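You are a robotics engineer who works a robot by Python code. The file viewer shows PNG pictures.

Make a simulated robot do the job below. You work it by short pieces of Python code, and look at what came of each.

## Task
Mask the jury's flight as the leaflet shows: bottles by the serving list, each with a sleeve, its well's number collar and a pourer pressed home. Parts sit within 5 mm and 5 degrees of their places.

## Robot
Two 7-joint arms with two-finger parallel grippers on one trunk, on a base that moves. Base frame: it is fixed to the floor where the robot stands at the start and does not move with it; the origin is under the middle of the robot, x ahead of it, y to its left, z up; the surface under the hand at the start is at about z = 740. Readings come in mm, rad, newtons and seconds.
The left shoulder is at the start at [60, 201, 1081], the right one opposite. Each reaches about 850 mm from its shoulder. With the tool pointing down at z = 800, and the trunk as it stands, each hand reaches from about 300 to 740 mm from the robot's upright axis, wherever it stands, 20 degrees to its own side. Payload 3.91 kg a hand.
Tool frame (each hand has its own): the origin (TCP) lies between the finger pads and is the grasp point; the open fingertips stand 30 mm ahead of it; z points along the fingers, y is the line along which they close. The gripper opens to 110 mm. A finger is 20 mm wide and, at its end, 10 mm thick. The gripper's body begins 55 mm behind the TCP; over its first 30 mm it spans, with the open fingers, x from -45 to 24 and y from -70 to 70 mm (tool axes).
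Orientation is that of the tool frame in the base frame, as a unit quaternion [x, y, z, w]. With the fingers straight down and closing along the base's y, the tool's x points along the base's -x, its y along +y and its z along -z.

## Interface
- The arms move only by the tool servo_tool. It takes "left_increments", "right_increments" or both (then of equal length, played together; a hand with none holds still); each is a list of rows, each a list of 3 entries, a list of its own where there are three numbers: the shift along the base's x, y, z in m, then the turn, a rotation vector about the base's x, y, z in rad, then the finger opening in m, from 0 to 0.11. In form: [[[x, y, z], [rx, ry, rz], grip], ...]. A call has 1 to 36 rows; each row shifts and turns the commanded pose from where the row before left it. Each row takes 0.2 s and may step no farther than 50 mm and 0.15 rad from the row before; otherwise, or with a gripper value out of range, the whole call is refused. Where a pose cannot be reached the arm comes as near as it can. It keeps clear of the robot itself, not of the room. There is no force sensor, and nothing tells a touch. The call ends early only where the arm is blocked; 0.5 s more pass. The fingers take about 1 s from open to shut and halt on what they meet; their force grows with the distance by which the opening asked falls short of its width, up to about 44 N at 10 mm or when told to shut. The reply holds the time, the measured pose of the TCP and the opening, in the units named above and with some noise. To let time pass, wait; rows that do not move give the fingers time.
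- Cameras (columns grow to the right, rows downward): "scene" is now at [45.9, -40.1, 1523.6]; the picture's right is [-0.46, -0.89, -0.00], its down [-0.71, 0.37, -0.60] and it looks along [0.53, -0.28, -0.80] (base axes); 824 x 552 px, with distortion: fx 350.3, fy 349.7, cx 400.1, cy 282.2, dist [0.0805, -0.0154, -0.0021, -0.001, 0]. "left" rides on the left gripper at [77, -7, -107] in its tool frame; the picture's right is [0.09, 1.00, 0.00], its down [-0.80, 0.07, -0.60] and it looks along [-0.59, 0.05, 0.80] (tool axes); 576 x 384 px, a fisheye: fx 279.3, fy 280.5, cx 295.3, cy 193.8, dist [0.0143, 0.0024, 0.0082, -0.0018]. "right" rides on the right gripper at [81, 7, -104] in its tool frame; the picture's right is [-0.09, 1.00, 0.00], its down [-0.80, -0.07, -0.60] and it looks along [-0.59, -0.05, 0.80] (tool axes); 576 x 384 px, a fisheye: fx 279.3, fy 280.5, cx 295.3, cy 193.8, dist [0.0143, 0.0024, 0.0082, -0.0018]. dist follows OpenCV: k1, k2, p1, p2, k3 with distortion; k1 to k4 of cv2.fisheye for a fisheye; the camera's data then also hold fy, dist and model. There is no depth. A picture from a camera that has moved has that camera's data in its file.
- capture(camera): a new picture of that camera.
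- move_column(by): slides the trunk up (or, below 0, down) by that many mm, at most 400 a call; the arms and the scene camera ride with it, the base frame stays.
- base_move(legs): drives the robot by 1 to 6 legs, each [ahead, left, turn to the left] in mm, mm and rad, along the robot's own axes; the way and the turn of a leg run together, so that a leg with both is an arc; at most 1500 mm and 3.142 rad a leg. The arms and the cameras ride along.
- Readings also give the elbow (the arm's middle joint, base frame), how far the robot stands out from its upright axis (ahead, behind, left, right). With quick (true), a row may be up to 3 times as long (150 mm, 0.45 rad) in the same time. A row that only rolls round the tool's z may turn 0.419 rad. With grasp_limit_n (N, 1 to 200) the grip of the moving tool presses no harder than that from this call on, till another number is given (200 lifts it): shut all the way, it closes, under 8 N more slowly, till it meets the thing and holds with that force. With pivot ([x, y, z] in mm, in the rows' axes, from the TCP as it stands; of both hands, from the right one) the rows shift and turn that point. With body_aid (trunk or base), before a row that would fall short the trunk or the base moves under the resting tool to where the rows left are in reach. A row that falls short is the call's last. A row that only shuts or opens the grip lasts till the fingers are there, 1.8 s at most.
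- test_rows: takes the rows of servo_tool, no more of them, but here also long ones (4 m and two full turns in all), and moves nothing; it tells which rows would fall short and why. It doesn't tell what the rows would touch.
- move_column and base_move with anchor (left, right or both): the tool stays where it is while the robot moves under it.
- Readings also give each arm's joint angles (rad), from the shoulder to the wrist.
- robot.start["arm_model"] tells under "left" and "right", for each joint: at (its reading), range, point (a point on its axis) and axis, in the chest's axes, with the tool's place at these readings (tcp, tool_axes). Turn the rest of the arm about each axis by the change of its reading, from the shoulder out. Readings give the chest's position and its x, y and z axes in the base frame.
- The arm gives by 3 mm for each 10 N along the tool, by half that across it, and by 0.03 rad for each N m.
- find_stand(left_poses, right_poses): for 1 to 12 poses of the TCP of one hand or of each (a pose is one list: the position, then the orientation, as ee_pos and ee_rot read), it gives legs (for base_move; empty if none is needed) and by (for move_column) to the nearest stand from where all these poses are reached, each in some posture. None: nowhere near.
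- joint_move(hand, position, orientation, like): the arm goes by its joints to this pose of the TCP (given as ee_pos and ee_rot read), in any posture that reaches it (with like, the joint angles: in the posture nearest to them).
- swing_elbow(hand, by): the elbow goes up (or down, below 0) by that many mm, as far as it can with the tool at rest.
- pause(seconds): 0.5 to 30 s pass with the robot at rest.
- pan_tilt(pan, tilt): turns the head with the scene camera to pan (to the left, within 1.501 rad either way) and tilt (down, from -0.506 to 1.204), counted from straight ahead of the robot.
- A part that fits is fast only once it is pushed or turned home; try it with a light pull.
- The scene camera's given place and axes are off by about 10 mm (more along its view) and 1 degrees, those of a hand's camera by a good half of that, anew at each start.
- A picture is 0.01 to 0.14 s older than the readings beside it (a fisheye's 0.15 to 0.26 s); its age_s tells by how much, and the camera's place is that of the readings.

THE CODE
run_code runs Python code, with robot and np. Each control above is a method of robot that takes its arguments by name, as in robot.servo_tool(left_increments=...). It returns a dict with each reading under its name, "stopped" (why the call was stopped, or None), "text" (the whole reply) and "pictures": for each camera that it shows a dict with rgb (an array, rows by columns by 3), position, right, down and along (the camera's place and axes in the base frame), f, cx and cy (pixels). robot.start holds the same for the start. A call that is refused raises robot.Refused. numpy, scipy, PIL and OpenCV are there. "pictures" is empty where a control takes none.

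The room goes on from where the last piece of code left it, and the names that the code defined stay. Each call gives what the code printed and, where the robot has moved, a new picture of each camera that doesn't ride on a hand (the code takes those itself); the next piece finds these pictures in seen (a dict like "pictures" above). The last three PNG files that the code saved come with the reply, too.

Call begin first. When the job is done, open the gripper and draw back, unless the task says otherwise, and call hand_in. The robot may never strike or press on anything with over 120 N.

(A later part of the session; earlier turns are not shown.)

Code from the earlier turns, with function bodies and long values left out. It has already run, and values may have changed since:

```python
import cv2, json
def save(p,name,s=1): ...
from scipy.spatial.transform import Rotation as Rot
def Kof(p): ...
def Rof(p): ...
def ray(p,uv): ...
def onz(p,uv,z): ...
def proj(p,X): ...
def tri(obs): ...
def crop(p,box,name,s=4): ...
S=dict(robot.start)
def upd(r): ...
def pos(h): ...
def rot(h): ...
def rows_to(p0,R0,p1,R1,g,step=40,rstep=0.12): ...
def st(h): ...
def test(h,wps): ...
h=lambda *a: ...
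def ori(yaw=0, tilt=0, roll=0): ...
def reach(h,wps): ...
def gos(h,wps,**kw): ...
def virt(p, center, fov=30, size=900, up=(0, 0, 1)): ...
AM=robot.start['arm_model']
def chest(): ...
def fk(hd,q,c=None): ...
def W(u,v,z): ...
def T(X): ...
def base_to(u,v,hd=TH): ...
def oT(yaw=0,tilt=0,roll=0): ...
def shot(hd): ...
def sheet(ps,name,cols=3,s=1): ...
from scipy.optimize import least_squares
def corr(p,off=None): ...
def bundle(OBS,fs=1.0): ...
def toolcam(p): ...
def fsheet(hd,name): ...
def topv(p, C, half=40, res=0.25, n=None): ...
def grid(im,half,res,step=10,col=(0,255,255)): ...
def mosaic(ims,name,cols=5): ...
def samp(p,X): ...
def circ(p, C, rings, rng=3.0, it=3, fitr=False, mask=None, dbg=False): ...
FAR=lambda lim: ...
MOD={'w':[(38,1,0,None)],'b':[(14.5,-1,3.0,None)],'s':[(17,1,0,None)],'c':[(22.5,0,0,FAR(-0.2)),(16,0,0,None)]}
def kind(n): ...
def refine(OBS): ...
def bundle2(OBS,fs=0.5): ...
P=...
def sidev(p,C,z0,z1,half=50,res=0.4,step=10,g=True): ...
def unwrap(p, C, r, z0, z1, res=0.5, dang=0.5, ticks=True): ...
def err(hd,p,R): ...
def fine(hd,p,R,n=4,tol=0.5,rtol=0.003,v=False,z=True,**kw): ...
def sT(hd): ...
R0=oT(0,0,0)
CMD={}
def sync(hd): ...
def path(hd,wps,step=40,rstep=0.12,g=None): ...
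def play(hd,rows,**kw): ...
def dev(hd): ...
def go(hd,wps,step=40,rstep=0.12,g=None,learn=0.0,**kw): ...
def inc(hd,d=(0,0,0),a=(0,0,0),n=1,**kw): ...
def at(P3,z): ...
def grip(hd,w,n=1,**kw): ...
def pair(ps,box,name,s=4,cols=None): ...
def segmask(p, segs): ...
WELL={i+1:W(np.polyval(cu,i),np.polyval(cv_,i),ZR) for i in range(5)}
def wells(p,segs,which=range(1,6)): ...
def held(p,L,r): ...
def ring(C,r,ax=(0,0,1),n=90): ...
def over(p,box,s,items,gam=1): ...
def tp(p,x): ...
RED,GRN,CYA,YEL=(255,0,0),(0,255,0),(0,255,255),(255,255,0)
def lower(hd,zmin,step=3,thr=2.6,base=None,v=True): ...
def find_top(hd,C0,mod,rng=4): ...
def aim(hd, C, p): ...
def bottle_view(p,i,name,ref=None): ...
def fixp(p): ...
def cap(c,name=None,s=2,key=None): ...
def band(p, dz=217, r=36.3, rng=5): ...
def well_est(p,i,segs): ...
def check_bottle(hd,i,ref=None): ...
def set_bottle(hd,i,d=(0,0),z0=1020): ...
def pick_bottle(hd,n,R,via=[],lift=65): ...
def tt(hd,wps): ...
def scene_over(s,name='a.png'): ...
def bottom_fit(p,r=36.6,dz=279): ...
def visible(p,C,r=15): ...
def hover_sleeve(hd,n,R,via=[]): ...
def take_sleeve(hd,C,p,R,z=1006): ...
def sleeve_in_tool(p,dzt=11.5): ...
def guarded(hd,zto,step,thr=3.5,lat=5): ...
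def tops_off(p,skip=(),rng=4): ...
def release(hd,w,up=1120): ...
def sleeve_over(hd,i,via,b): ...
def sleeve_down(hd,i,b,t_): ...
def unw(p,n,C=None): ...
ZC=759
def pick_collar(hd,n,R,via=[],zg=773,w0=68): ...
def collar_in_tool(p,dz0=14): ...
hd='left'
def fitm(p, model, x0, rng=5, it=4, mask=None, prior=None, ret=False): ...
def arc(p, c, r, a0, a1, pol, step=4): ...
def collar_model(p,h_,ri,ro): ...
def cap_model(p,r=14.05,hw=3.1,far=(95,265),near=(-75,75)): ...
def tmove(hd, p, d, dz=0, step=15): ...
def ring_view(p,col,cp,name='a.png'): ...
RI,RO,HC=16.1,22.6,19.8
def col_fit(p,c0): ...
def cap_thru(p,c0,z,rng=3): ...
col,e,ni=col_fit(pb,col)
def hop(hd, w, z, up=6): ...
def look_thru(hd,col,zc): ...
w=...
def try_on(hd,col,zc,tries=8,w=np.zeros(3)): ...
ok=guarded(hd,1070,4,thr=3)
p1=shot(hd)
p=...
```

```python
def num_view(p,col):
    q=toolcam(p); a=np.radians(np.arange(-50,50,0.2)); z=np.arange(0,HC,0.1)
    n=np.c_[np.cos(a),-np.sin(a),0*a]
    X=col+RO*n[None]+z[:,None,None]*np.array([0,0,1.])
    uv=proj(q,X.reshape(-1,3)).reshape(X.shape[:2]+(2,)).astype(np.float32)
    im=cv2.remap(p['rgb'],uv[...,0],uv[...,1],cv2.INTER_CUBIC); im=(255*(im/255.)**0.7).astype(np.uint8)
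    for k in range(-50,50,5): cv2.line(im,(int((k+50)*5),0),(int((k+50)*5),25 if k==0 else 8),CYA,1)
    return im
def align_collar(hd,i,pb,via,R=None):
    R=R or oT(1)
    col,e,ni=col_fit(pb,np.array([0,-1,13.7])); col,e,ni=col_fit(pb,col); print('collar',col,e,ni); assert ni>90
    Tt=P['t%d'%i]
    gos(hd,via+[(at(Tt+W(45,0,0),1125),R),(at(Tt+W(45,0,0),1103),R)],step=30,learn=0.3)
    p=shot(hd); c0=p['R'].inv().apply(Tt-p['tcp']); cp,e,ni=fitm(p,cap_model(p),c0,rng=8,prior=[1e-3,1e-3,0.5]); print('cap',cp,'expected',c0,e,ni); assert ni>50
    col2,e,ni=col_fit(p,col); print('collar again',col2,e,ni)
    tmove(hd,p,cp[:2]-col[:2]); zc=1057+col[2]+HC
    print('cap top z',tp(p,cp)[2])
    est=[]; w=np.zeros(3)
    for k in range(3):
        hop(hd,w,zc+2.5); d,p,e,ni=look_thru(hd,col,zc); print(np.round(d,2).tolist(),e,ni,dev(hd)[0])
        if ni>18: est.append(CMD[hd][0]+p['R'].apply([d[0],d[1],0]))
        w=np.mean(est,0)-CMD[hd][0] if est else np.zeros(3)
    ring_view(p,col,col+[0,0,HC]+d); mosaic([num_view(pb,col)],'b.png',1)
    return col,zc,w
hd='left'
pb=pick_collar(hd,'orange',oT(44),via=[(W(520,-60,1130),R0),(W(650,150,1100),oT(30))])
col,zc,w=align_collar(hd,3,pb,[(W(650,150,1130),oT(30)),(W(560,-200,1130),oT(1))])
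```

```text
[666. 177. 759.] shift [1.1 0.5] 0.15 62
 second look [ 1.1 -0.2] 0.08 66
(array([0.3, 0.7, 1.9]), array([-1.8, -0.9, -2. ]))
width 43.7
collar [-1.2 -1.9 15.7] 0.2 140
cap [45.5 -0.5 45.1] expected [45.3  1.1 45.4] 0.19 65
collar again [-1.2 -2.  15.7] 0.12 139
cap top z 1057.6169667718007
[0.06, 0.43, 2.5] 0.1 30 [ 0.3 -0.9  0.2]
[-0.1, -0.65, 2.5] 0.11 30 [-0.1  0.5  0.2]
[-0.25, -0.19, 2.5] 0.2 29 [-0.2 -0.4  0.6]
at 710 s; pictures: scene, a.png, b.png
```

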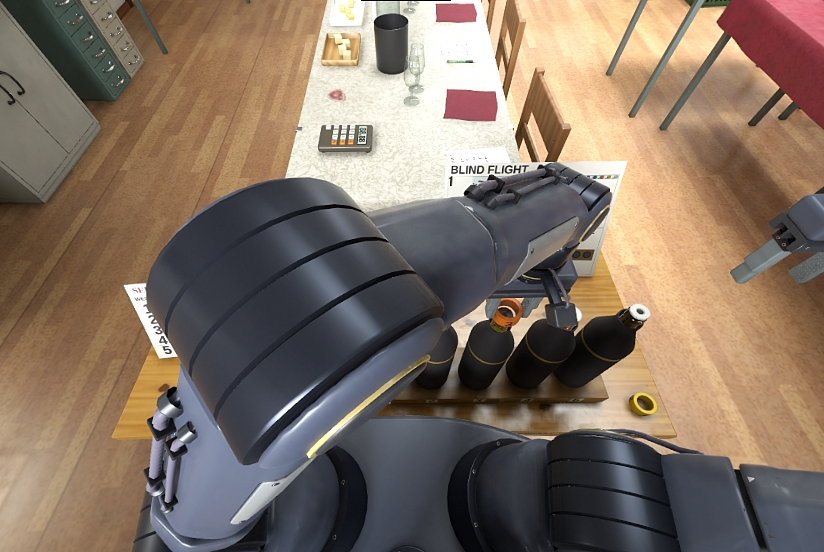

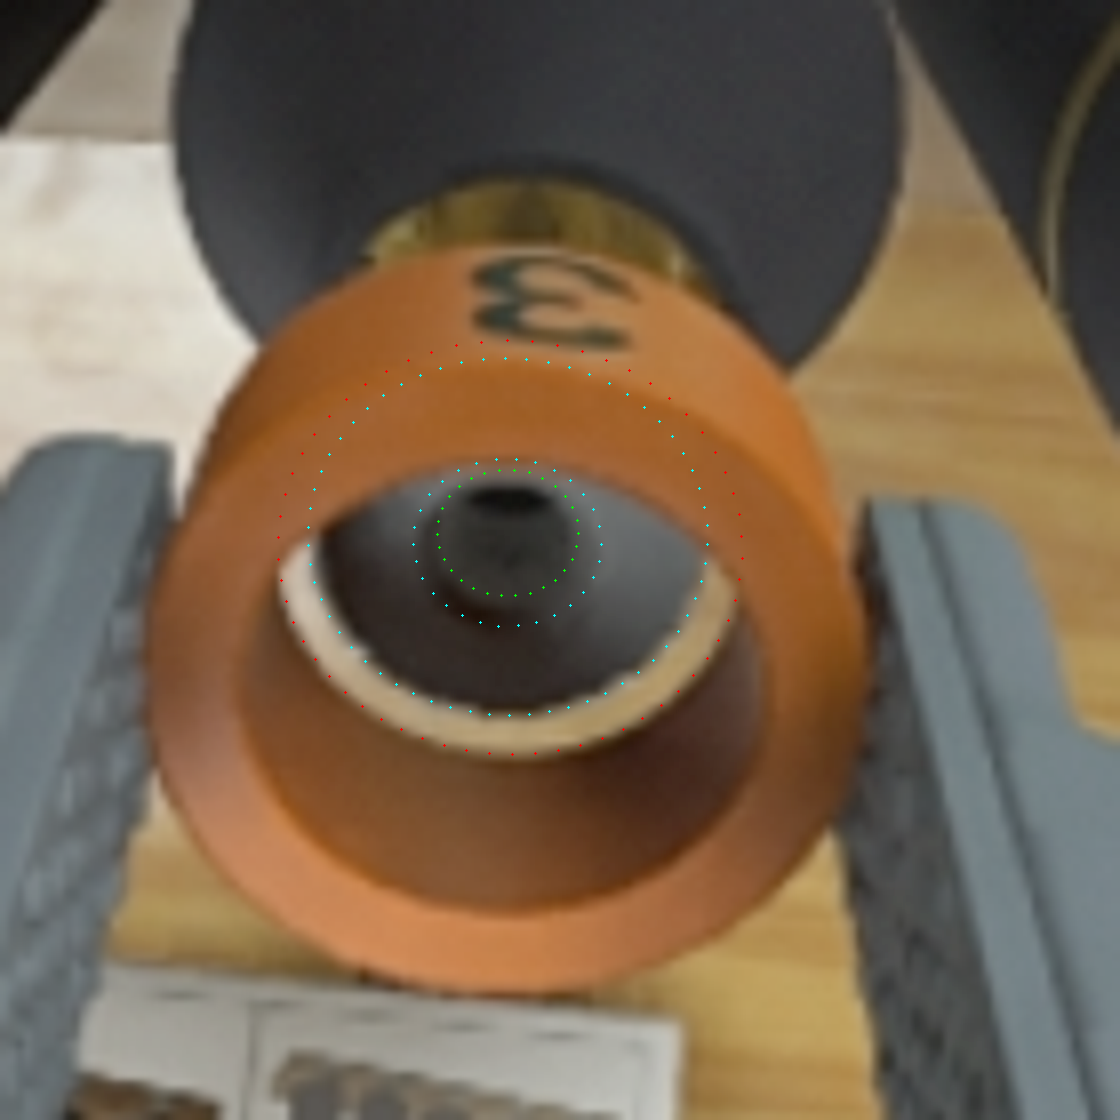

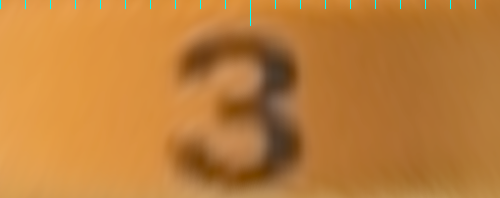

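```python
def finish_collar(hd,col,zc,w,dyaw=0):
    ok=try_on(hd,col,zc,w=w)
    if ok:
        if dyaw: inc(hd,(0,0,0),(0,0,np.radians(dyaw)))
        ok=guarded(hd,zc-22,4,thr=3.2)
    if ok: guarded(hd,zc-38,2,thr=2.6)
    print('rest',pos(hd)[2]-zc); p1=shot(hd)
    if abs(pos(hd)[2]-zc+30.4)<2.5:
        release(hd,44,1115); p=shot(hd); pair([p1,p],(195,40,395,240),'a.png',4); return True
    pair([p1],(195,40,395,240),'a.png',4); return False
print(finish_collar(hd,col,zc,w,2.5))
```

```text
on at try 0 [ 0.3 -0.7  0.2]
[(1081, [-0.1, -2.2, 1.3], 4), (1077, [-0.5, -0.8, 1.6], 4), (1073, [0.3, -0.1, 0.5], 4), (1070, [-0.0, -0.8, -0.5], 2)]
[(1068, [0.4, -0.4, 0.8], 4), (1066, [1.0, -0.8, 1.2], 4), (1064, [0.1, -1.0, 0.8], 4), (1062, [-0.4, -2.3, 0.8], 2), (1060, [-0.4, -0.7, 2.0], 2), (1058, [-0.3, -0.8, 4.0], 2)]
HALT
rest -29.990851548398496
True
at 722 s; pictures: scene, a.png
```

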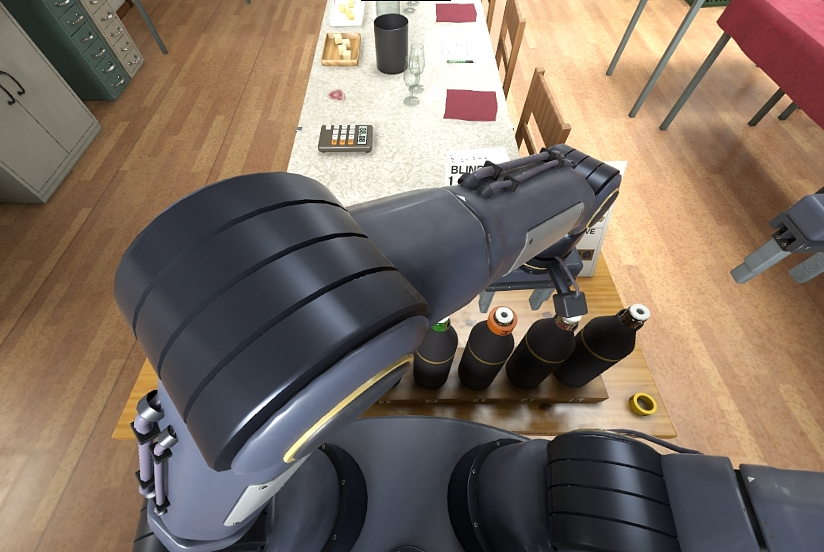

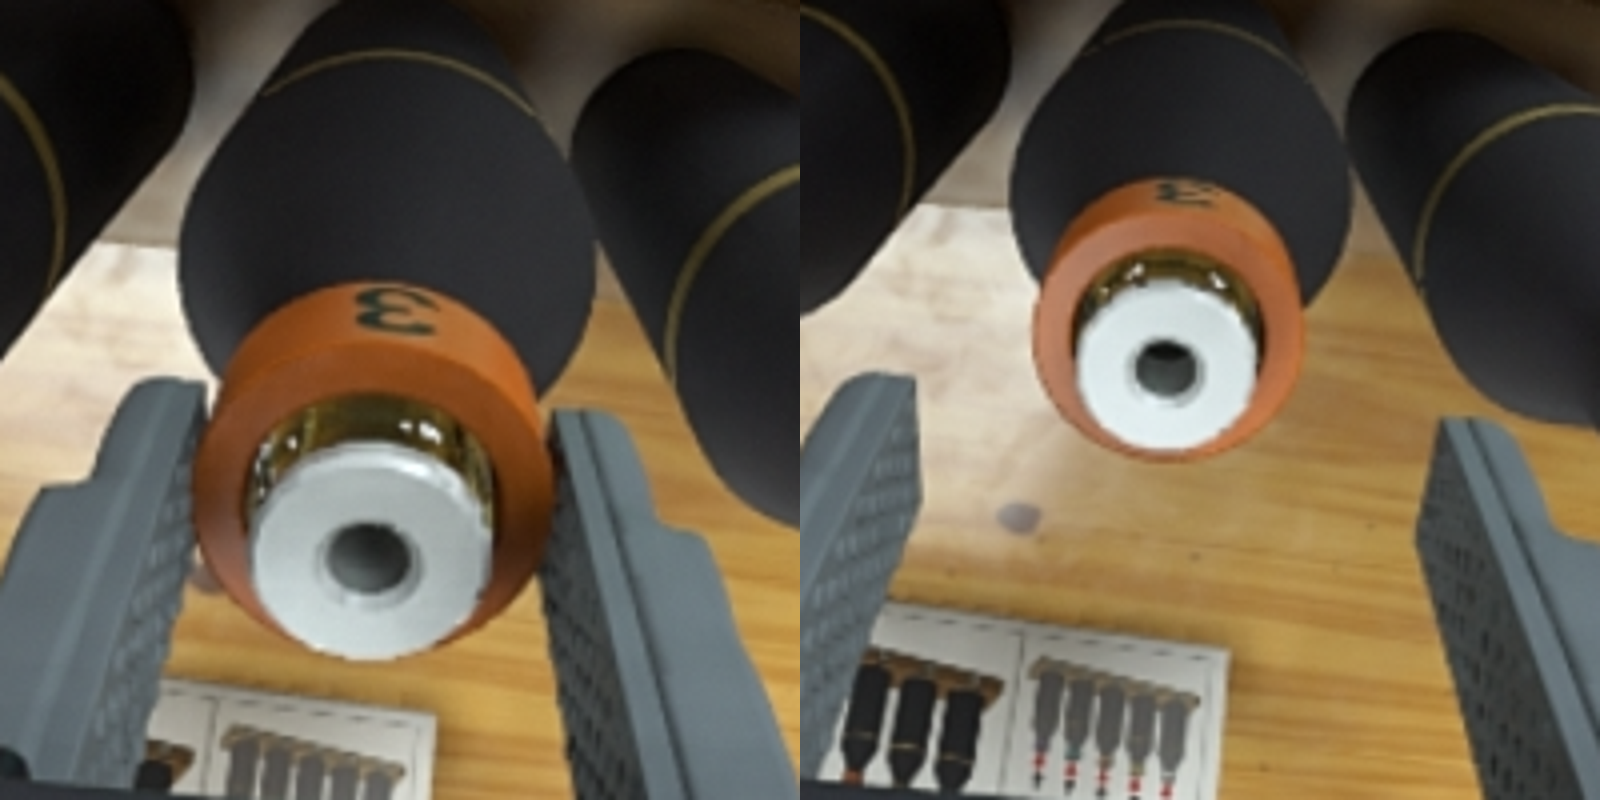

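```python
hd='left'
pb=pick_collar(hd,'purple',oT(-27),via=[(W(500,-200,1140),R0),(W(480,200,1120),oT(-15))])
col,e,ni=col_fit(pb,np.array([0,-1,13.7])); col,e,ni=col_fit(pb,col); print(col,e,ni); mosaic([num_view(pb,col)],'b.png',1)
gos(hd,[(W(480,200,960),oT(-10)),(W(660,100,960),oT(0)),(W(670,-150,930),oT(0)),(W(670,-150,785),oT(0))],step=30,learn=0.3); sT(hd)
z=lower(hd,765,step=2,thr=2.4); print(z)
inc(hd,(0,0,1.5)); grip(hd,52); grip(hd,68)
gos(hd,[(W(670,-150,950),oT(0)),(W(660,100,1050),oT(0)),(W(520,250,1170),R0)],learn=0.3)
P['purple']=W(670.6,-152,759)
```

```text
[473.4 255.6 759. ] shift [ 1.  -0.4] 0.26 62
 second look [ 0.9 -0.8] 0.18 59
(array([-0.5, -0.4, -1. ]), array([ 2. , -0.3,  1.4]))
width 43.6
[-1.1 -2.  13.7] 0.11 137
left uvz [ 669.5 -150.5  783.5] z [0.004, 0.0, -1.0] x [-1.0, 0.002, -0.004] w 43.6 q [-0.709, 1.52, -0.689, 1.3, 0.67, 0.674, -0.007] elb [ 469.4 -144.  1229. ] chest 1140.6
[(782.5, [-0.6, -1.5, 0.4]), (780.5, [0.9, 0.6, 0.1]), (778.5, [0.1, 0.3, -0.1]), (776.5, [0.0, 0.9, -0.0]), (774.5, [-0.0, -0.3, 0.2]), (772.5, [1.2, 0.3, 1.1]), (770.5, [-0.5, -0.3, 2.2]), (768.5, [-0.3, -0.4, 4.1])]
772.6
at 751 s; pictures: scene, b.png
```

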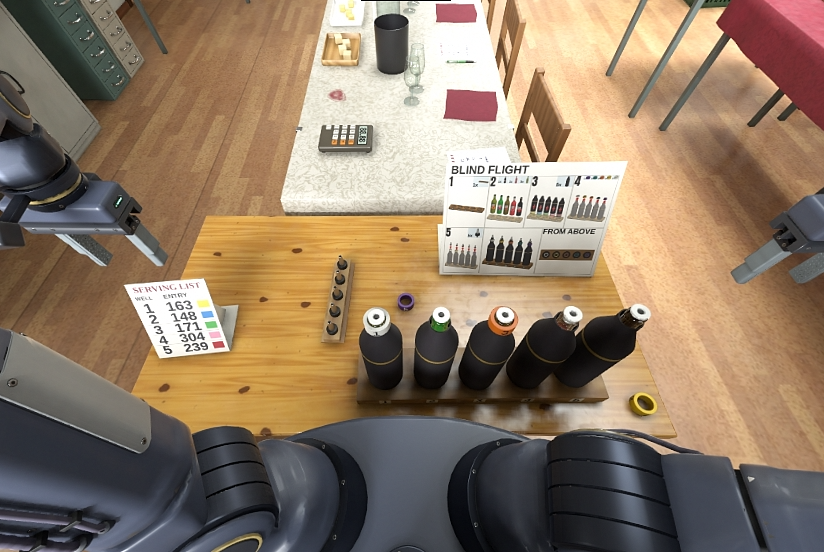

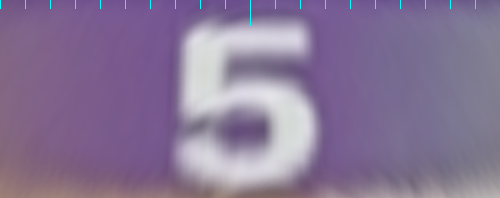

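```python
def clear(hd,top=1060):
    tcp,Rm,pts,ax=fk(hd,S[hd+'_joint angles']); ch=[pts[1],pts[3],pts[5],pts[6],tcp-Rm[:,2]*70]; best=1e9
    for a,b in zip(ch[:-1],ch[1:]):
        X=a+(b-a)*np.linspace(0,1,20)[:,None]
        for j in WELL:
            d=np.hypot(np.linalg.norm(X[:,:2]-WELL[j][:2],axis=1),np.maximum(X[:,2]-top,0)); best=min(best,d.min())
    return round(best)
hd='right'
gos(hd,[(W(600,-400,1150),R0),(W(670,-152,1100),R0),(W(670,-152,950),R0)],learn=0.3); sT(hd); print(clear(hd))
gos(hd,[(W(670,-152,860),R0)],learn=0.3); sT(hd); print(clear(hd)); assert clear(hd)>140
```

```text
right hand would fall short: row 1, 2, 3 (row 1: joint 1 at its end (1 is at the shoulder); short by 7.0 mm and 0.0 rad; another posture of the arm reaches the last pose; with body_aid the robot looks for a place from which the rows are in reach)
Traceback (most recent call last):
  File "code83", line 10, in <module>
    gos(hd,[(W(600,-400,1150),R0),(W(670,-152,1100),R0),(W(670,-152,950),R0)],learn=0.3); sT(hd); print(clear(hd))
    ~~~^^^^^^^^^^^^^^^^^^^^^^^^^^^^^^^^^^^^^^^^^^^^^^^^^^^^^^^^^^^^^^^^^^^^^^^^^^^^^^^^^
  File "code7", line 8, in gos
    assert reach(h,wps),'not in reach'
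           ~~~~~^^^^^^^
AssertionError: not in reach
at 751 s; pictures: scene
```

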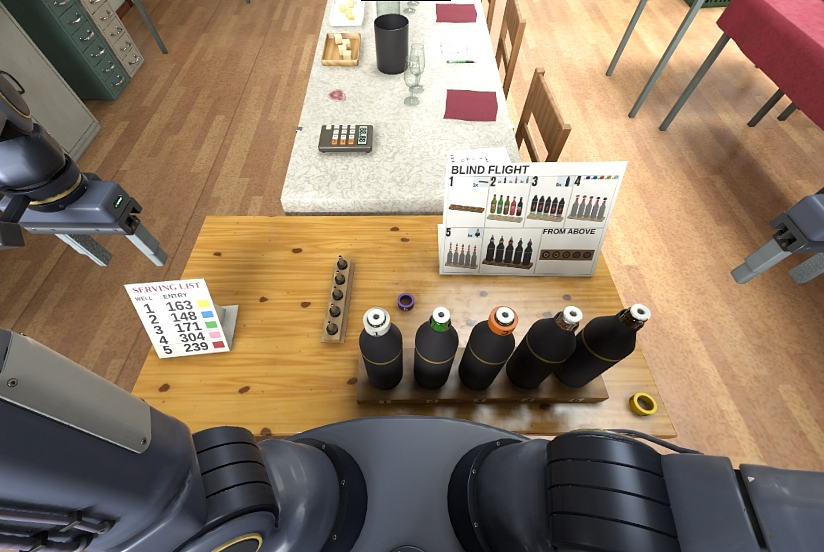

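```python
sT('right'); sT('left')
def ik(hd,p,R,q0,wn=0.02):
    def res(q):
        t,Rm,_,_=fk(hd,q); return np.r_[(t-p)/100,(Rot.from_matrix(Rm)*R.inv()).as_rotvec()*3,(q-q0)*wn]
    rg=np.array(AM[hd]['range']); s=least_squares(res,np.clip(q0,rg[:,0]+.01,rg[:,1]-.01),bounds=(rg[:,0],rg[:,1])); return s.x
print(np.round(ik('right',W(480,-640,1220),R0,np.array([0.2,0.1,-0.3,1.5,-0.2,1.5,-0.5])),2).tolist())
```

```text
right uvz [ 480.3 -639.2 1172.4] z [0.002, -0.002, -1.0] x [-1.0, 0.002, -0.002] w 62.3 q [-1.339, -0.581, -1.335, 1.578, -0.92, 1.672, -0.075] elb [ 168.2 -613.9 1347.1] chest 1141.1
left uvz [ 521.   252.5 1169.4] z [0.004, 0.0, -1.0] x [-1.0, 0.004, -0.004] w 67.6 q [-0.935, 0.25, -1.506, 1.684, -0.049, 1.253, -0.534] elb [ 260.6  101.2 1471.8] chest 1141.1
[0.25, 0.03, -0.34, 1.45, -0.28, 1.47, -0.59]
at 751 s; pictures: none, as the robot has not moved
```

```python
def jmove(hd,p,R,like):
    r=upd(robot.joint_move(hand=hd,position=list(map(float,p)),orientation=list(map(float,R.as_quat())),like=list(map(float,like))))
    upd(robot.pause(seconds=0.5)); sync(hd); sT(hd); return r
hd='right'
gos(hd,[(W(470,-700,1240),R0)])
q=ik(hd,W(520,-700,1240),R0,np.array([0.2,0.1,-0.3,1.5,-0.2,1.5,-0.5])); print(np.round(q,2).tolist())
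r=jmove(hd,W(520,-700,1240),R0,q)
print(reach(hd,[(W(600,-400,1150),R0),(W(670,-152,1100),R0),(W(670,-152,773),R0)]))
```

```text
[0.37, 0.25, -0.36, 1.08, -0.18, 1.59, -0.74]
right uvz [ 520.6 -699.2 1239.7] z [-0.002, 0.004, -1.0] x [-1.0, -0.004, 0.002] w 62.3 q [0.349, 0.246, -0.387, 1.084, -0.169, 1.597, -0.745] elb [ 289.8 -489.3 1438.1] chest 1141.5
True
at 756 s; pictures: scene
```

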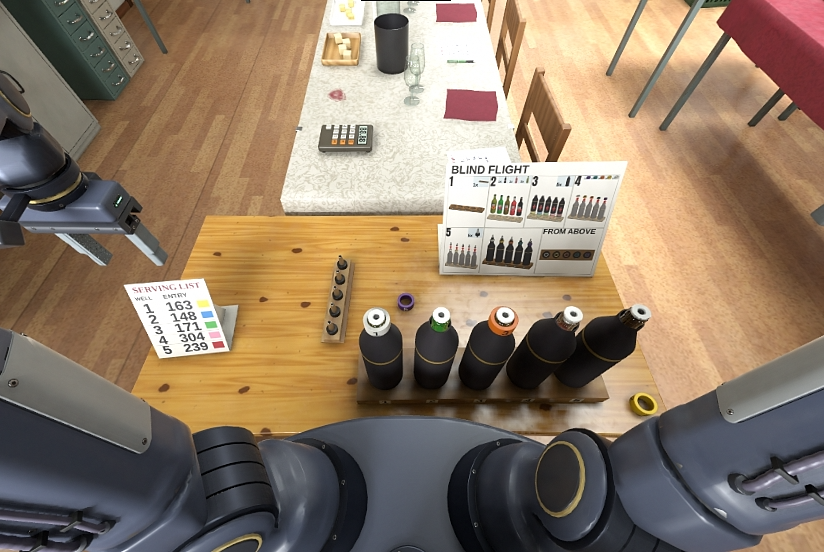

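```python
gos(hd,[(W(600,-400,1150),R0),(W(670,-152,1100),R0),(W(670,-152,950),R0)],learn=0.3); sT(hd); print(clear(hd)); assert clear(hd)>150
gos(hd,[(W(670,-152,860),R0)],learn=0.3); sT(hd); print(clear(hd)); assert clear(hd)>150
pb=pick_collar(hd,'purple',R0); sT(hd); print(clear(hd))
col,zc,w=align_collar(hd,5,pb,[(W(670,-152,1130),R0),(W(580,-450,1130),oT(1))])
```

```text
right uvz [ 668.6 -153.3  949. ] z [0.003, -0.006, -1.0] x [-1.0, 0.0, -0.003] w 62.3 q [-0.426, 1.012, -0.044, 1.408, -0.375, 0.895, 0.658] elb [ 472.  -303.2 1351.8] chest 1140.4
208
right uvz [ 669.9 -154.4  857.9] z [0.003, -0.006, -1.0] x [-1.0, 0.0, -0.003] w 62.3 q [-0.387, 1.196, -0.079, 1.384, -0.398, 0.724, 0.672] elb [ 505.2 -279.  1295.1] chest 1140.4
167
[ 670.4 -150.5  759. ] shift [-0.2  1.5] 0.24 52
 second look [-1.8  0.4] 0.19 69
(array([ 0.5, -0.6, -0.2]), array([ 2. ,  0.2, -0.4]))
width 43.6
right uvz [ 668.4 -151.1  834.3] z [-0.004, -0.002, -1.0] x [-1.0, 0.0, 0.004] w 43.6 q [-0.384, 1.257, -0.094, 1.356, -0.38, 0.691, 0.66] elb [ 511.1 -271.  1279.6] chest 1140.4
157
collar [-1.  -0.3 15.1] 0.11 140
cap [46.2  0.7 45.7] expected [44.9  1.4 45.3] 0.19 80
collar again [-1.  -0.2 15. ] 0.11 136
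cap top z 1056.949655937745
[-1.27, -0.82, 2.5] 0.11 30 [-2.4  1.   1.5]
[0.55, -0.13, 2.5] 0.12 30 [-1.4  0.3  0.8]
[0.87, 0.31, 2.5] 0.11 30 [-0.7 -0.1  1. ]
at 785 s; pictures: scene, a.png, b.png
```

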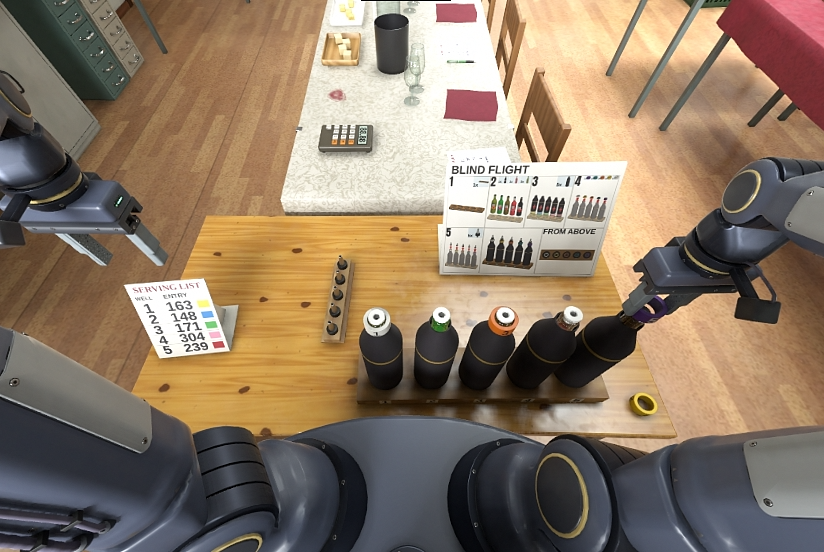

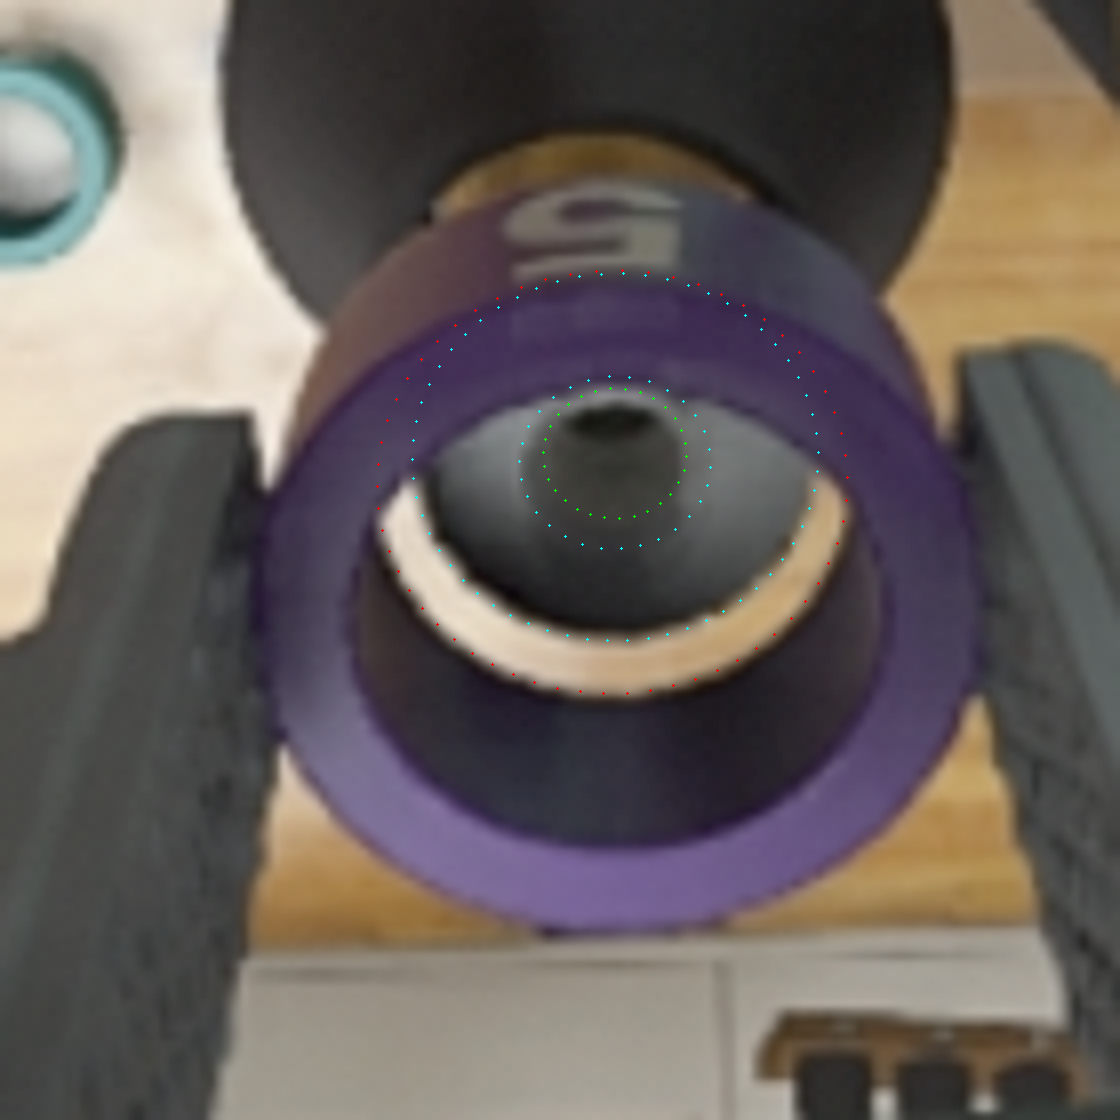

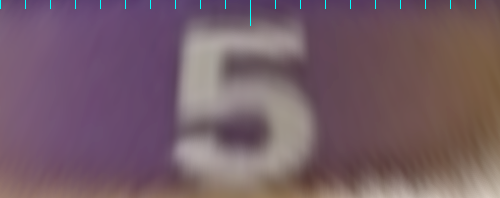

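```python
CMD[hd][0][2]+=1.0
print(finish_collar(hd,col,zc,w+p['R'].apply([-0.4,0,0]),1))
```

```text
on at try 0 [-0.5  1.2  1.4]
[(1080, [1.2, -0.3, 0.7], 4), (1076, [-1.4, 0.6, 0.2], 4), (1072, [0.2, 0.4, 0.3], 3), (1070, [0.3, 0.7, 1.7], 4)]
[(1068, [-0.6, -1.4, 0.9], 6), (1066, [-1.2, 1.7, -0.5], 6), (1064, [-1.2, 0.7, 1.9], 7), (1062, [-1.3, 1.1, 0.7], 5), (1060, [-1.2, 1.1, 2.4], 1), (1058, [-1.3, 1.2, 4.4], 2)]
HALT
rest -29.644528190115352
True
at 798 s; pictures: scene, a.png
```

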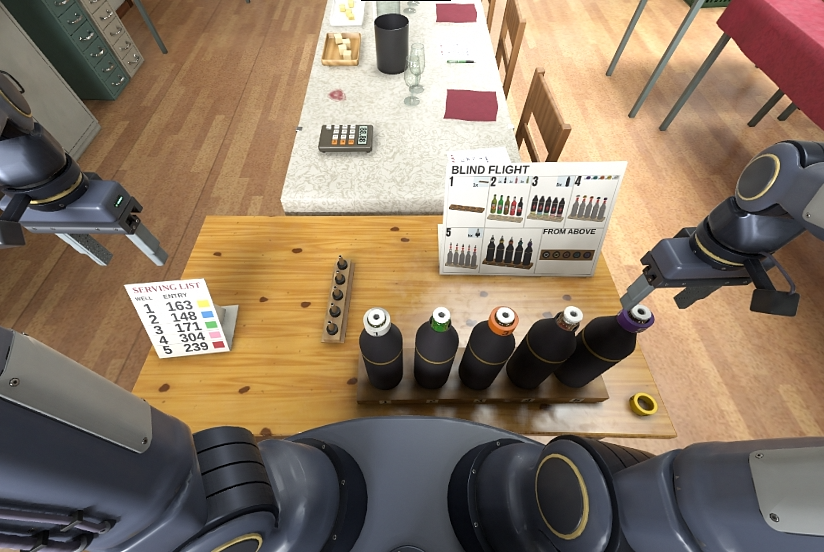

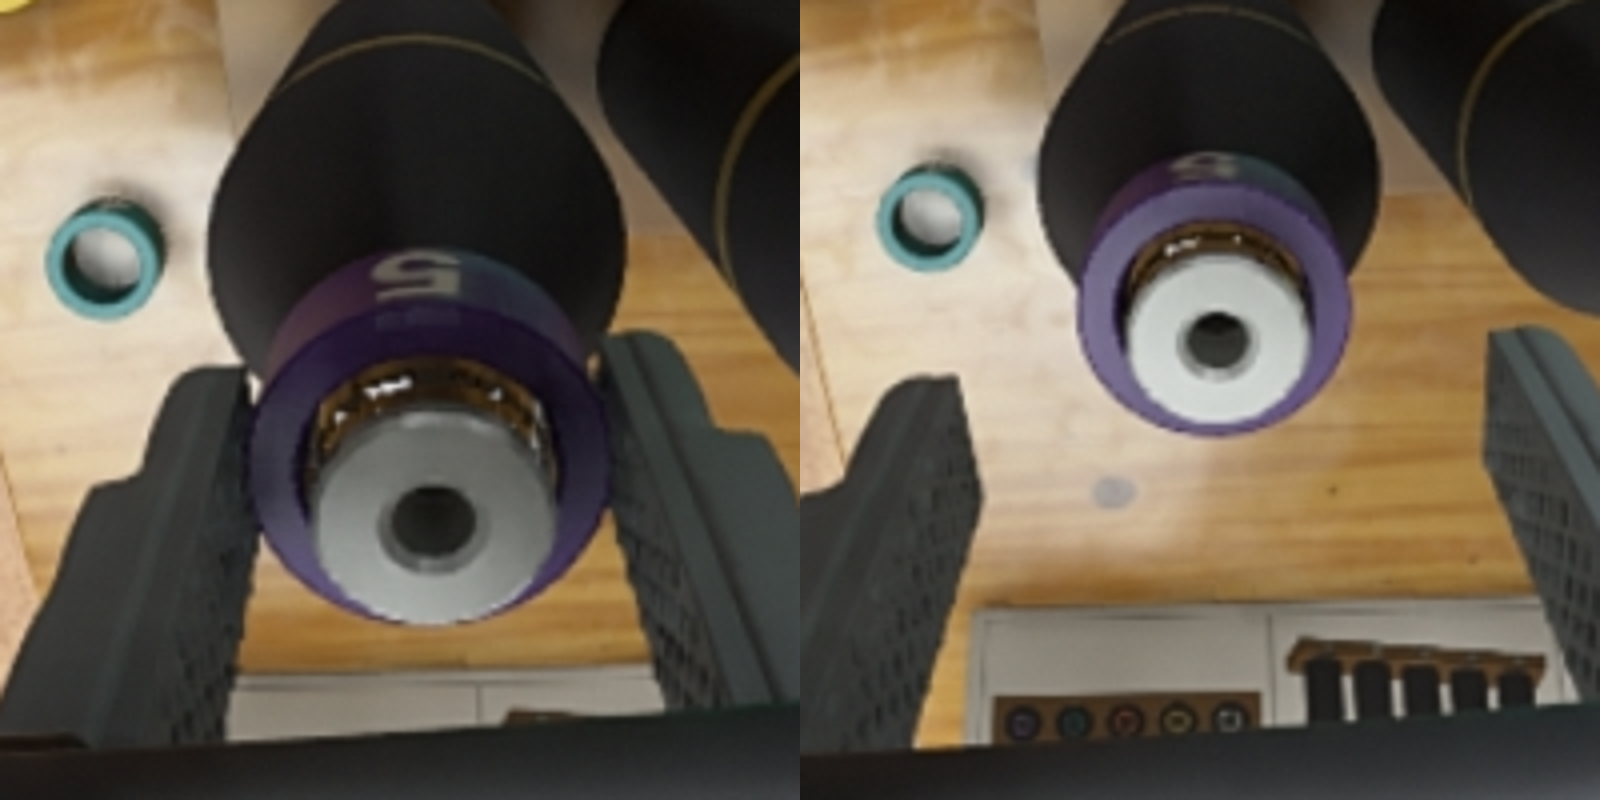

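```python
Rp=oT(105)
gos(hd,[(W(490,-560,1130),oT(10)),(W(550,-680,1130),Rp),(W(534,-646,1020),Rp)],learn=0.3); sT(hd); print(clear(hd))
r=upd(robot.swing_elbow(hand=hd,by=-60)); sT(hd); print(clear(hd)); print(dev(hd))
```

```text
right uvz [ 532.9 -645.6 1018.6] z [-0.008, 0.005, -1.0] x [0.258, -0.966, -0.007] w 67.7 q [0.475, 0.386, -0.241, 1.639, -0.225, 0.92, -2.403] elb [ 325.1 -514.  1414.7] chest 1139.9
138
right uvz [ 532.7 -645.8 1018.6] z [-0.008, 0.005, -1.0] x [0.258, -0.966, -0.007] w 67.7 q [1.33, 0.536, 0.949, 1.639, -0.829, 1.14, -1.97] elb [ 252.4 -607.1 1359.7] chest 1141.7
137
(array([-0.9,  0.1, -1. ]), array([ 3.7,  5.9, -0.3]))
at 804 s; pictures: scene
```

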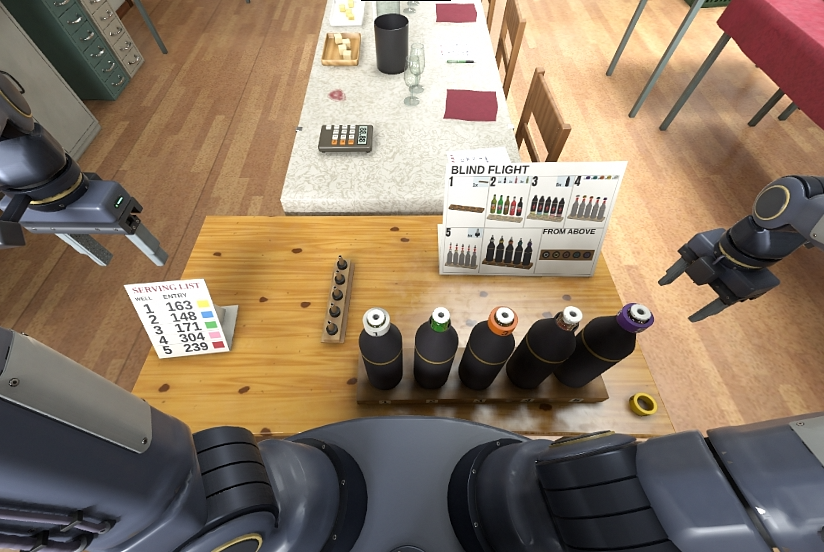

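```python
for z in(960,900,860,835):
    gos(hd,[(W(534,-646,z),Rp)],step=20,learn=0.3); print(z,clear(hd),T(S[hd+'_elbow']))
    assert clear(hd)>118
p=shot(hd); save(p,'a.png',1.5); s=cap('scene'); crop(s,(560,200,824,460),'b.png',4)
```

```text
960 133 [ 266.5 -626.5 1326. ]
900 136 [ 282.5 -641.4 1290.1]
860 132 [ 292.2 -654.6 1263.1]
835 127 [ 299.1 -657.2 1248.3]
at 808 s; pictures: scene, a.png, b.png
```

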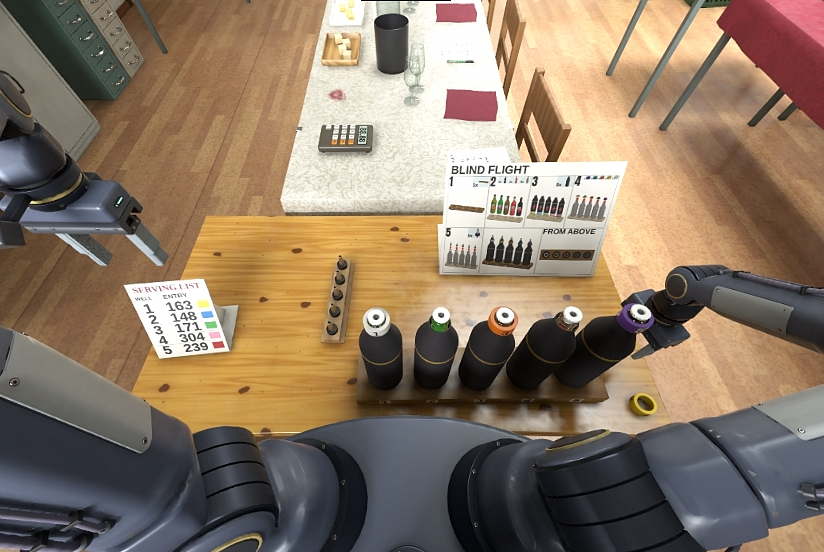

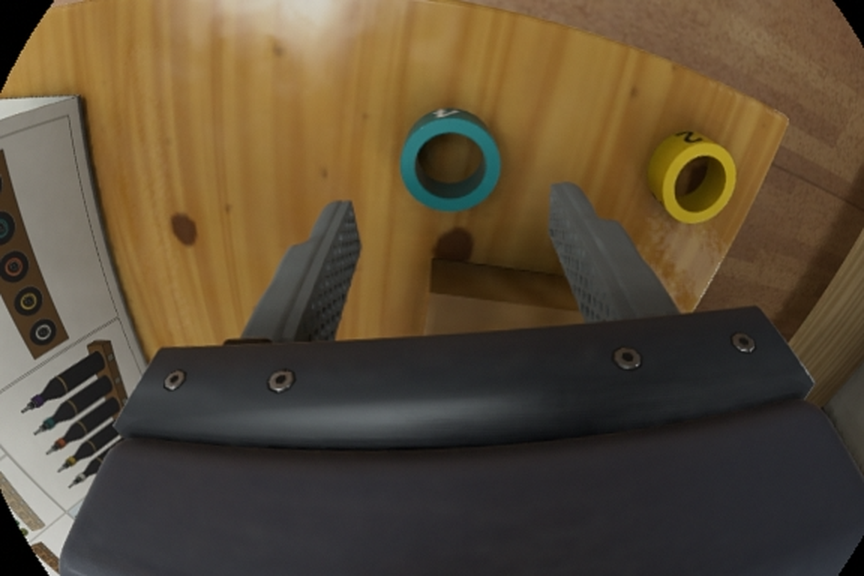

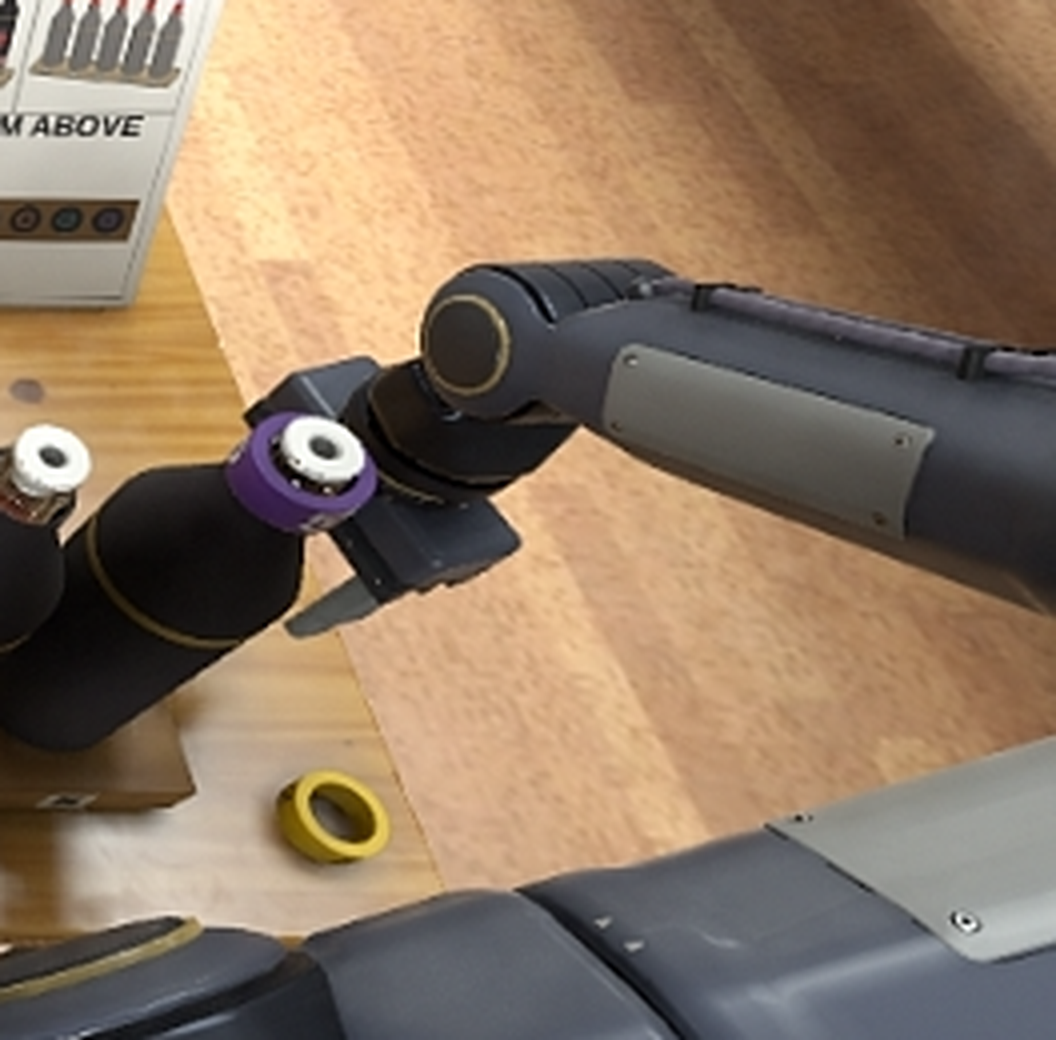

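```python
Cy=circ(p,at(P['yellow'],ZC),MOD['c'],rng=6); print(T(Cy[0]),Cy[1:3]); P['yellow']=Cy[0]
pb=pick_collar(hd,'teal',Rp); print(clear(hd))
gos(hd,[(W(545,-670,1000),Rp),(W(545,-670,1135),Rp)],step=25); sT(hd)
r=upd(robot.swing_elbow(hand=hd,by=70)); sT(hd); print(dev(hd))
via=[(W(560,-560,1135),oT(1))]
print(reach(hd,via+[(at(P['t4']+W(45,0,0),1103),oT(1)),(at(P['t4'],1100),oT(1)),(at(P['t4'],1055),oT(1))]))
```

```text
[ 408.3 -667.1  759. ] (0.12729157017118323, 77)
[ 534.  -648.3  759. ] shift [-0.3 -2.3] 0.07 77
 second look [1.3 1.3] 0.06 76
(array([-0.1, -1.3,  0.1]), array([-1.7,  1.1, -0.5]))
width 44.1
126
right uvz [ 545.8 -671.  1133.3] z [0.0, 0.0, -1.0] x [0.258, -0.966, 0.0] w 44.1 q [1.318, 0.435, 1.04, 1.374, -0.709, 1.436, -2.117] elb [ 244.  -582.2 1381.1] chest 1141.5
right uvz [ 546.2 -671.  1133.7] z [0.0, 0.0, -1.0] x [0.258, -0.966, 0.0] w 44.1 q [0.609, 0.286, -0.002, 1.372, -0.295, 1.286, -2.393] elb [ 289.3 -511.1 1425.7] chest 1141.7
(array([ 1.2, -1. , -1.3]), array([-0. , -0. , -0.5]))
True
at 823 s; pictures: scene
```

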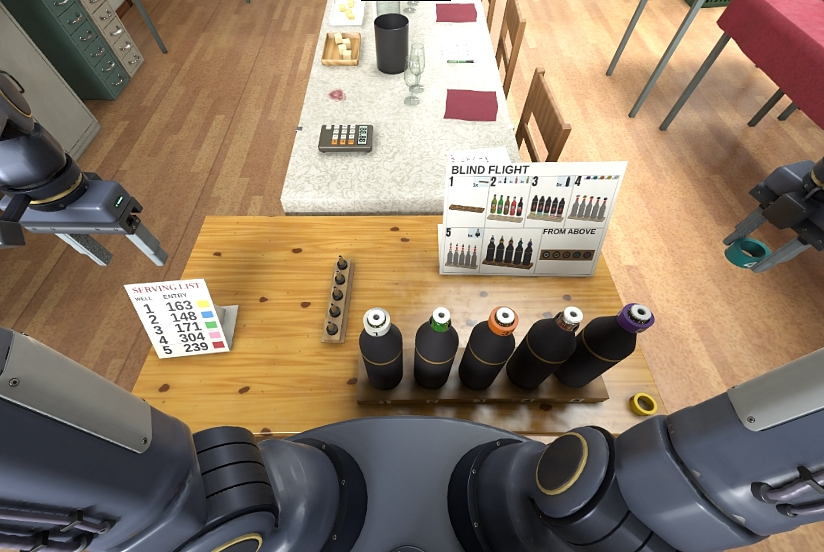

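```python
def align_collar(hd,i,pb,via,R=None):
    R=R or oT(1)
    col,e,ni=col_fit(pb,np.array([0,-1,13.7])); col,e,ni=col_fit(pb,col); print('collar',col,e,ni); assert ni>90
    Tt=P['t%d'%i]
    gos(hd,via+[(at(Tt+W(45,0,0),1125),R)],step=30,learn=0.4); gos(hd,[(at(Tt+W(45,0,0),1104),R)],step=30,learn=0.4)
    p=shot(hd); c0=p['R'].inv().apply(Tt-p['tcp']); cp,e,ni=fitm(p,cap_model(p),c0,rng=8,prior=[1e-3,1e-3,0.5]); print('cap',cp,'expected',c0,e,ni); assert ni>50
    col2,e,ni=col_fit(p,col); print('collar again',col2,e,ni)
    tmove(hd,p,cp[:2]-col[:2]); zc=1057+col[2]+HC
    print('cap top z',tp(p,cp)[2])
    est=[]; w=np.zeros(3); dz=[]
    for k in range(3):
        hop(hd,w,zc+2.5); d,p,e,ni=look_thru(hd,col,zc); print(np.round(d,2).tolist(),e,ni,dev(hd)[0]); dz.append(dev(hd)[0][2])
        if ni>18: est.append(CMD[hd][0]+p['R'].apply([d[0],d[1],0]))
        w=np.mean(est,0)-CMD[hd][0] if est else np.zeros(3)
    b=0.7*np.mean(dz); CMD[hd][0][2]+=b; w=w+p['R'].apply([-0.52*b,0,0])
    ring_view(p,col,col+[0,0,HC]+d); mosaic([num_view(pb,col)],'b.png',1)
    return col,zc,w
col,zc,w=align_collar(hd,4,pb,via)
```

```text
collar [-0.1 -0.2 14.8] 0.18 135
cap [46.7  0.7 47.2] expected [45.4  0.3 47.8] 0.2 73
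collar again [ 0.1 -0.2 14.7] 0.19 141
cap top z 1057.8746281456263
[0.12, -1.45, 2.5] 0.35 9 [-1.7 -1.4 -2. ]
[-1.5, -0.45, 2.5] 0.11 30 [-1.3 -0.  -1.4]
[-0.24, 0.85, 2.5] 0.1 30 [-1.9 -0.3 -0.4]
at 835 s; pictures: scene, a.png, b.png
```

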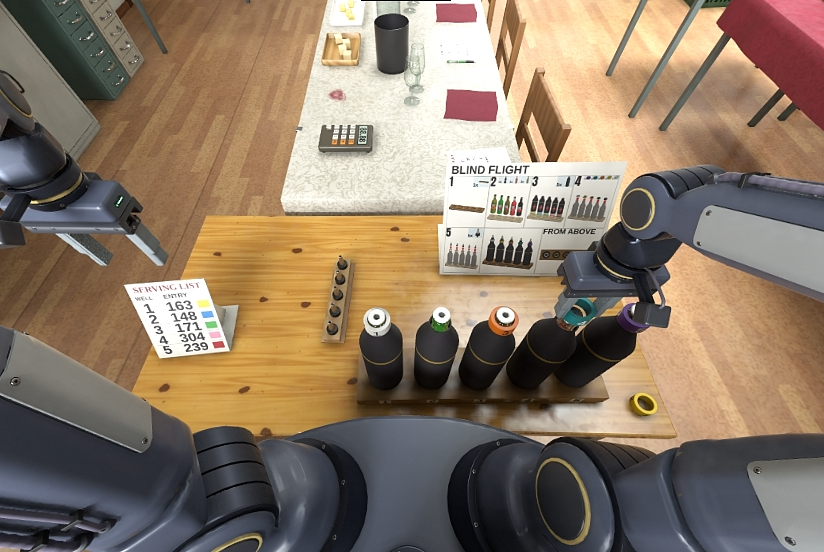

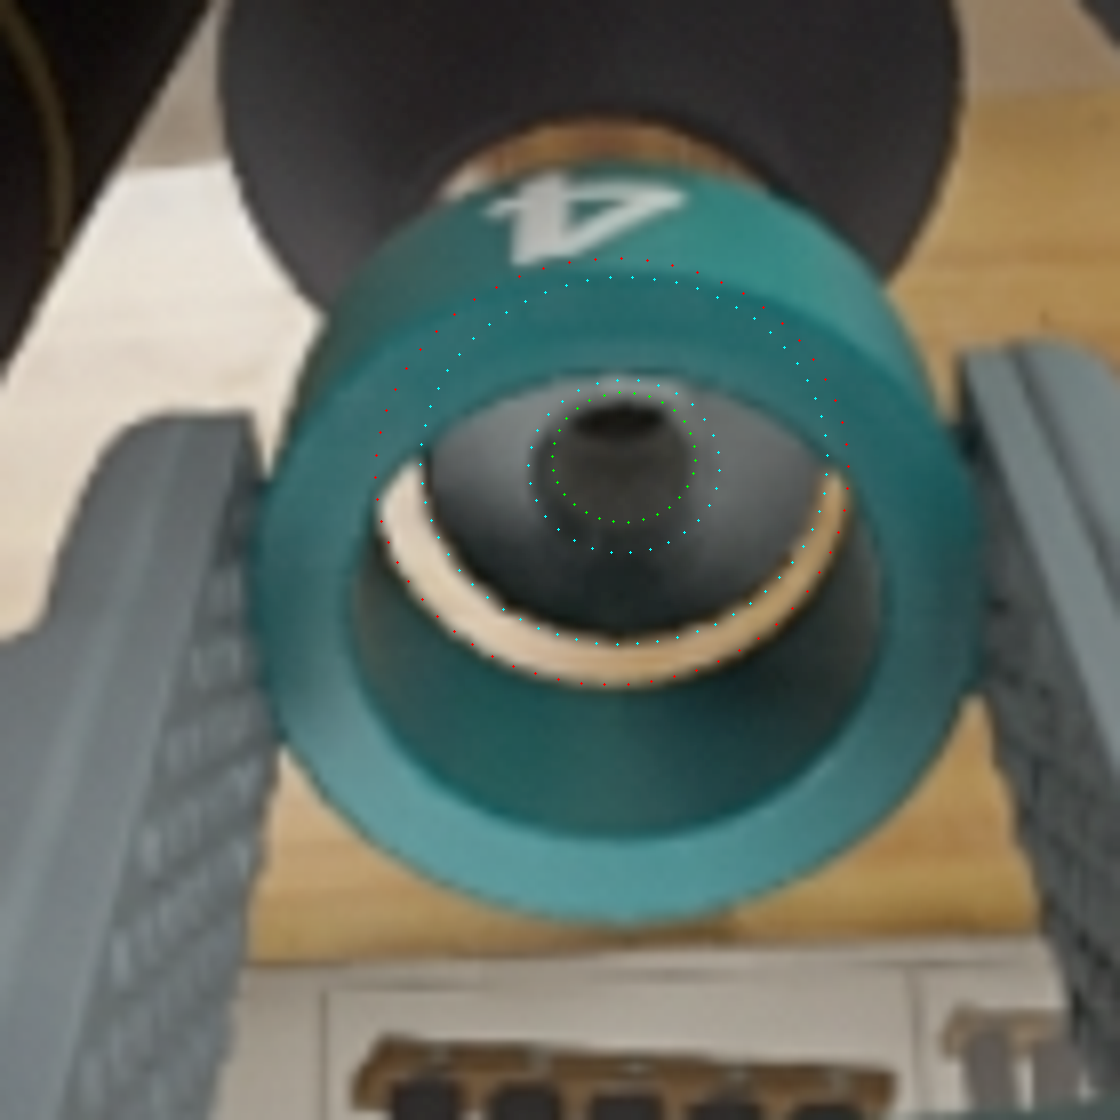

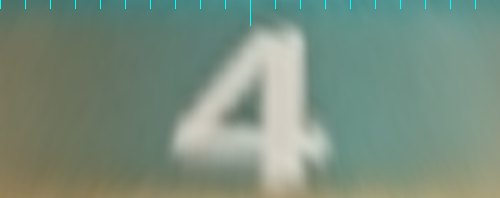

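```python
ok=finish_collar(hd,col,zc,w,0); print(ok); assert ok
Rp=oT(-1)
gos(hd,[(W(480,-450,1135),R0),(W(440,-680,1135),Rp),(W(408,-667,1000),Rp)],learn=0.3); sT(hd); print(clear(hd))
for z in(950,900):
    gos(hd,[(W(408,-667,z),Rp)],step=20,learn=0.3); print(z,clear(hd),T(S[hd+'_elbow'])); assert clear(hd)>125
```

```text
stuck 1092.1 cap offset [-0.12, -0.76, -0.0] 0.11 30
on at try 1 [-1.  -0.2  0.2]
[(1080, [-2.0, 1.1, -0.0], 2), (1076, [-1.0, 0.0, 0.7], 2), (1072, [-0.9, 0.8, 0.7], 2), (1070, [-1.2, 1.3, -0.0], 1)]
[(1068, [-1.4, 1.7, 0.9], 2), (1066, [-2.7, 0.4, 0.3], 1), (1064, [-1.0, 0.9, 1.6], 2), (1062, [-0.8, -0.1, -0.1], 2), (1060, [-0.7, -0.0, 1.7], 1), (1058, [-0.6, 0.0, 3.7], 1)]
HALT
rest -30.329552862892342
True
right uvz [ 404.7 -667.1 1000.8] z [0.002, -0.002, -1.0] x [-1.0, 0.016, -0.002] w 67.5 q [0.529, 0.227, -0.499, 1.911, -0.113, 0.733, -0.915] elb [ 277.3 -500.8 1434.8] chest 1142.5
159
950 157 [ 310.4 -520.6 1415.6]
900 156 [ 335.7 -547.4 1386.1]
at 856 s; pictures: scene, a.png
```

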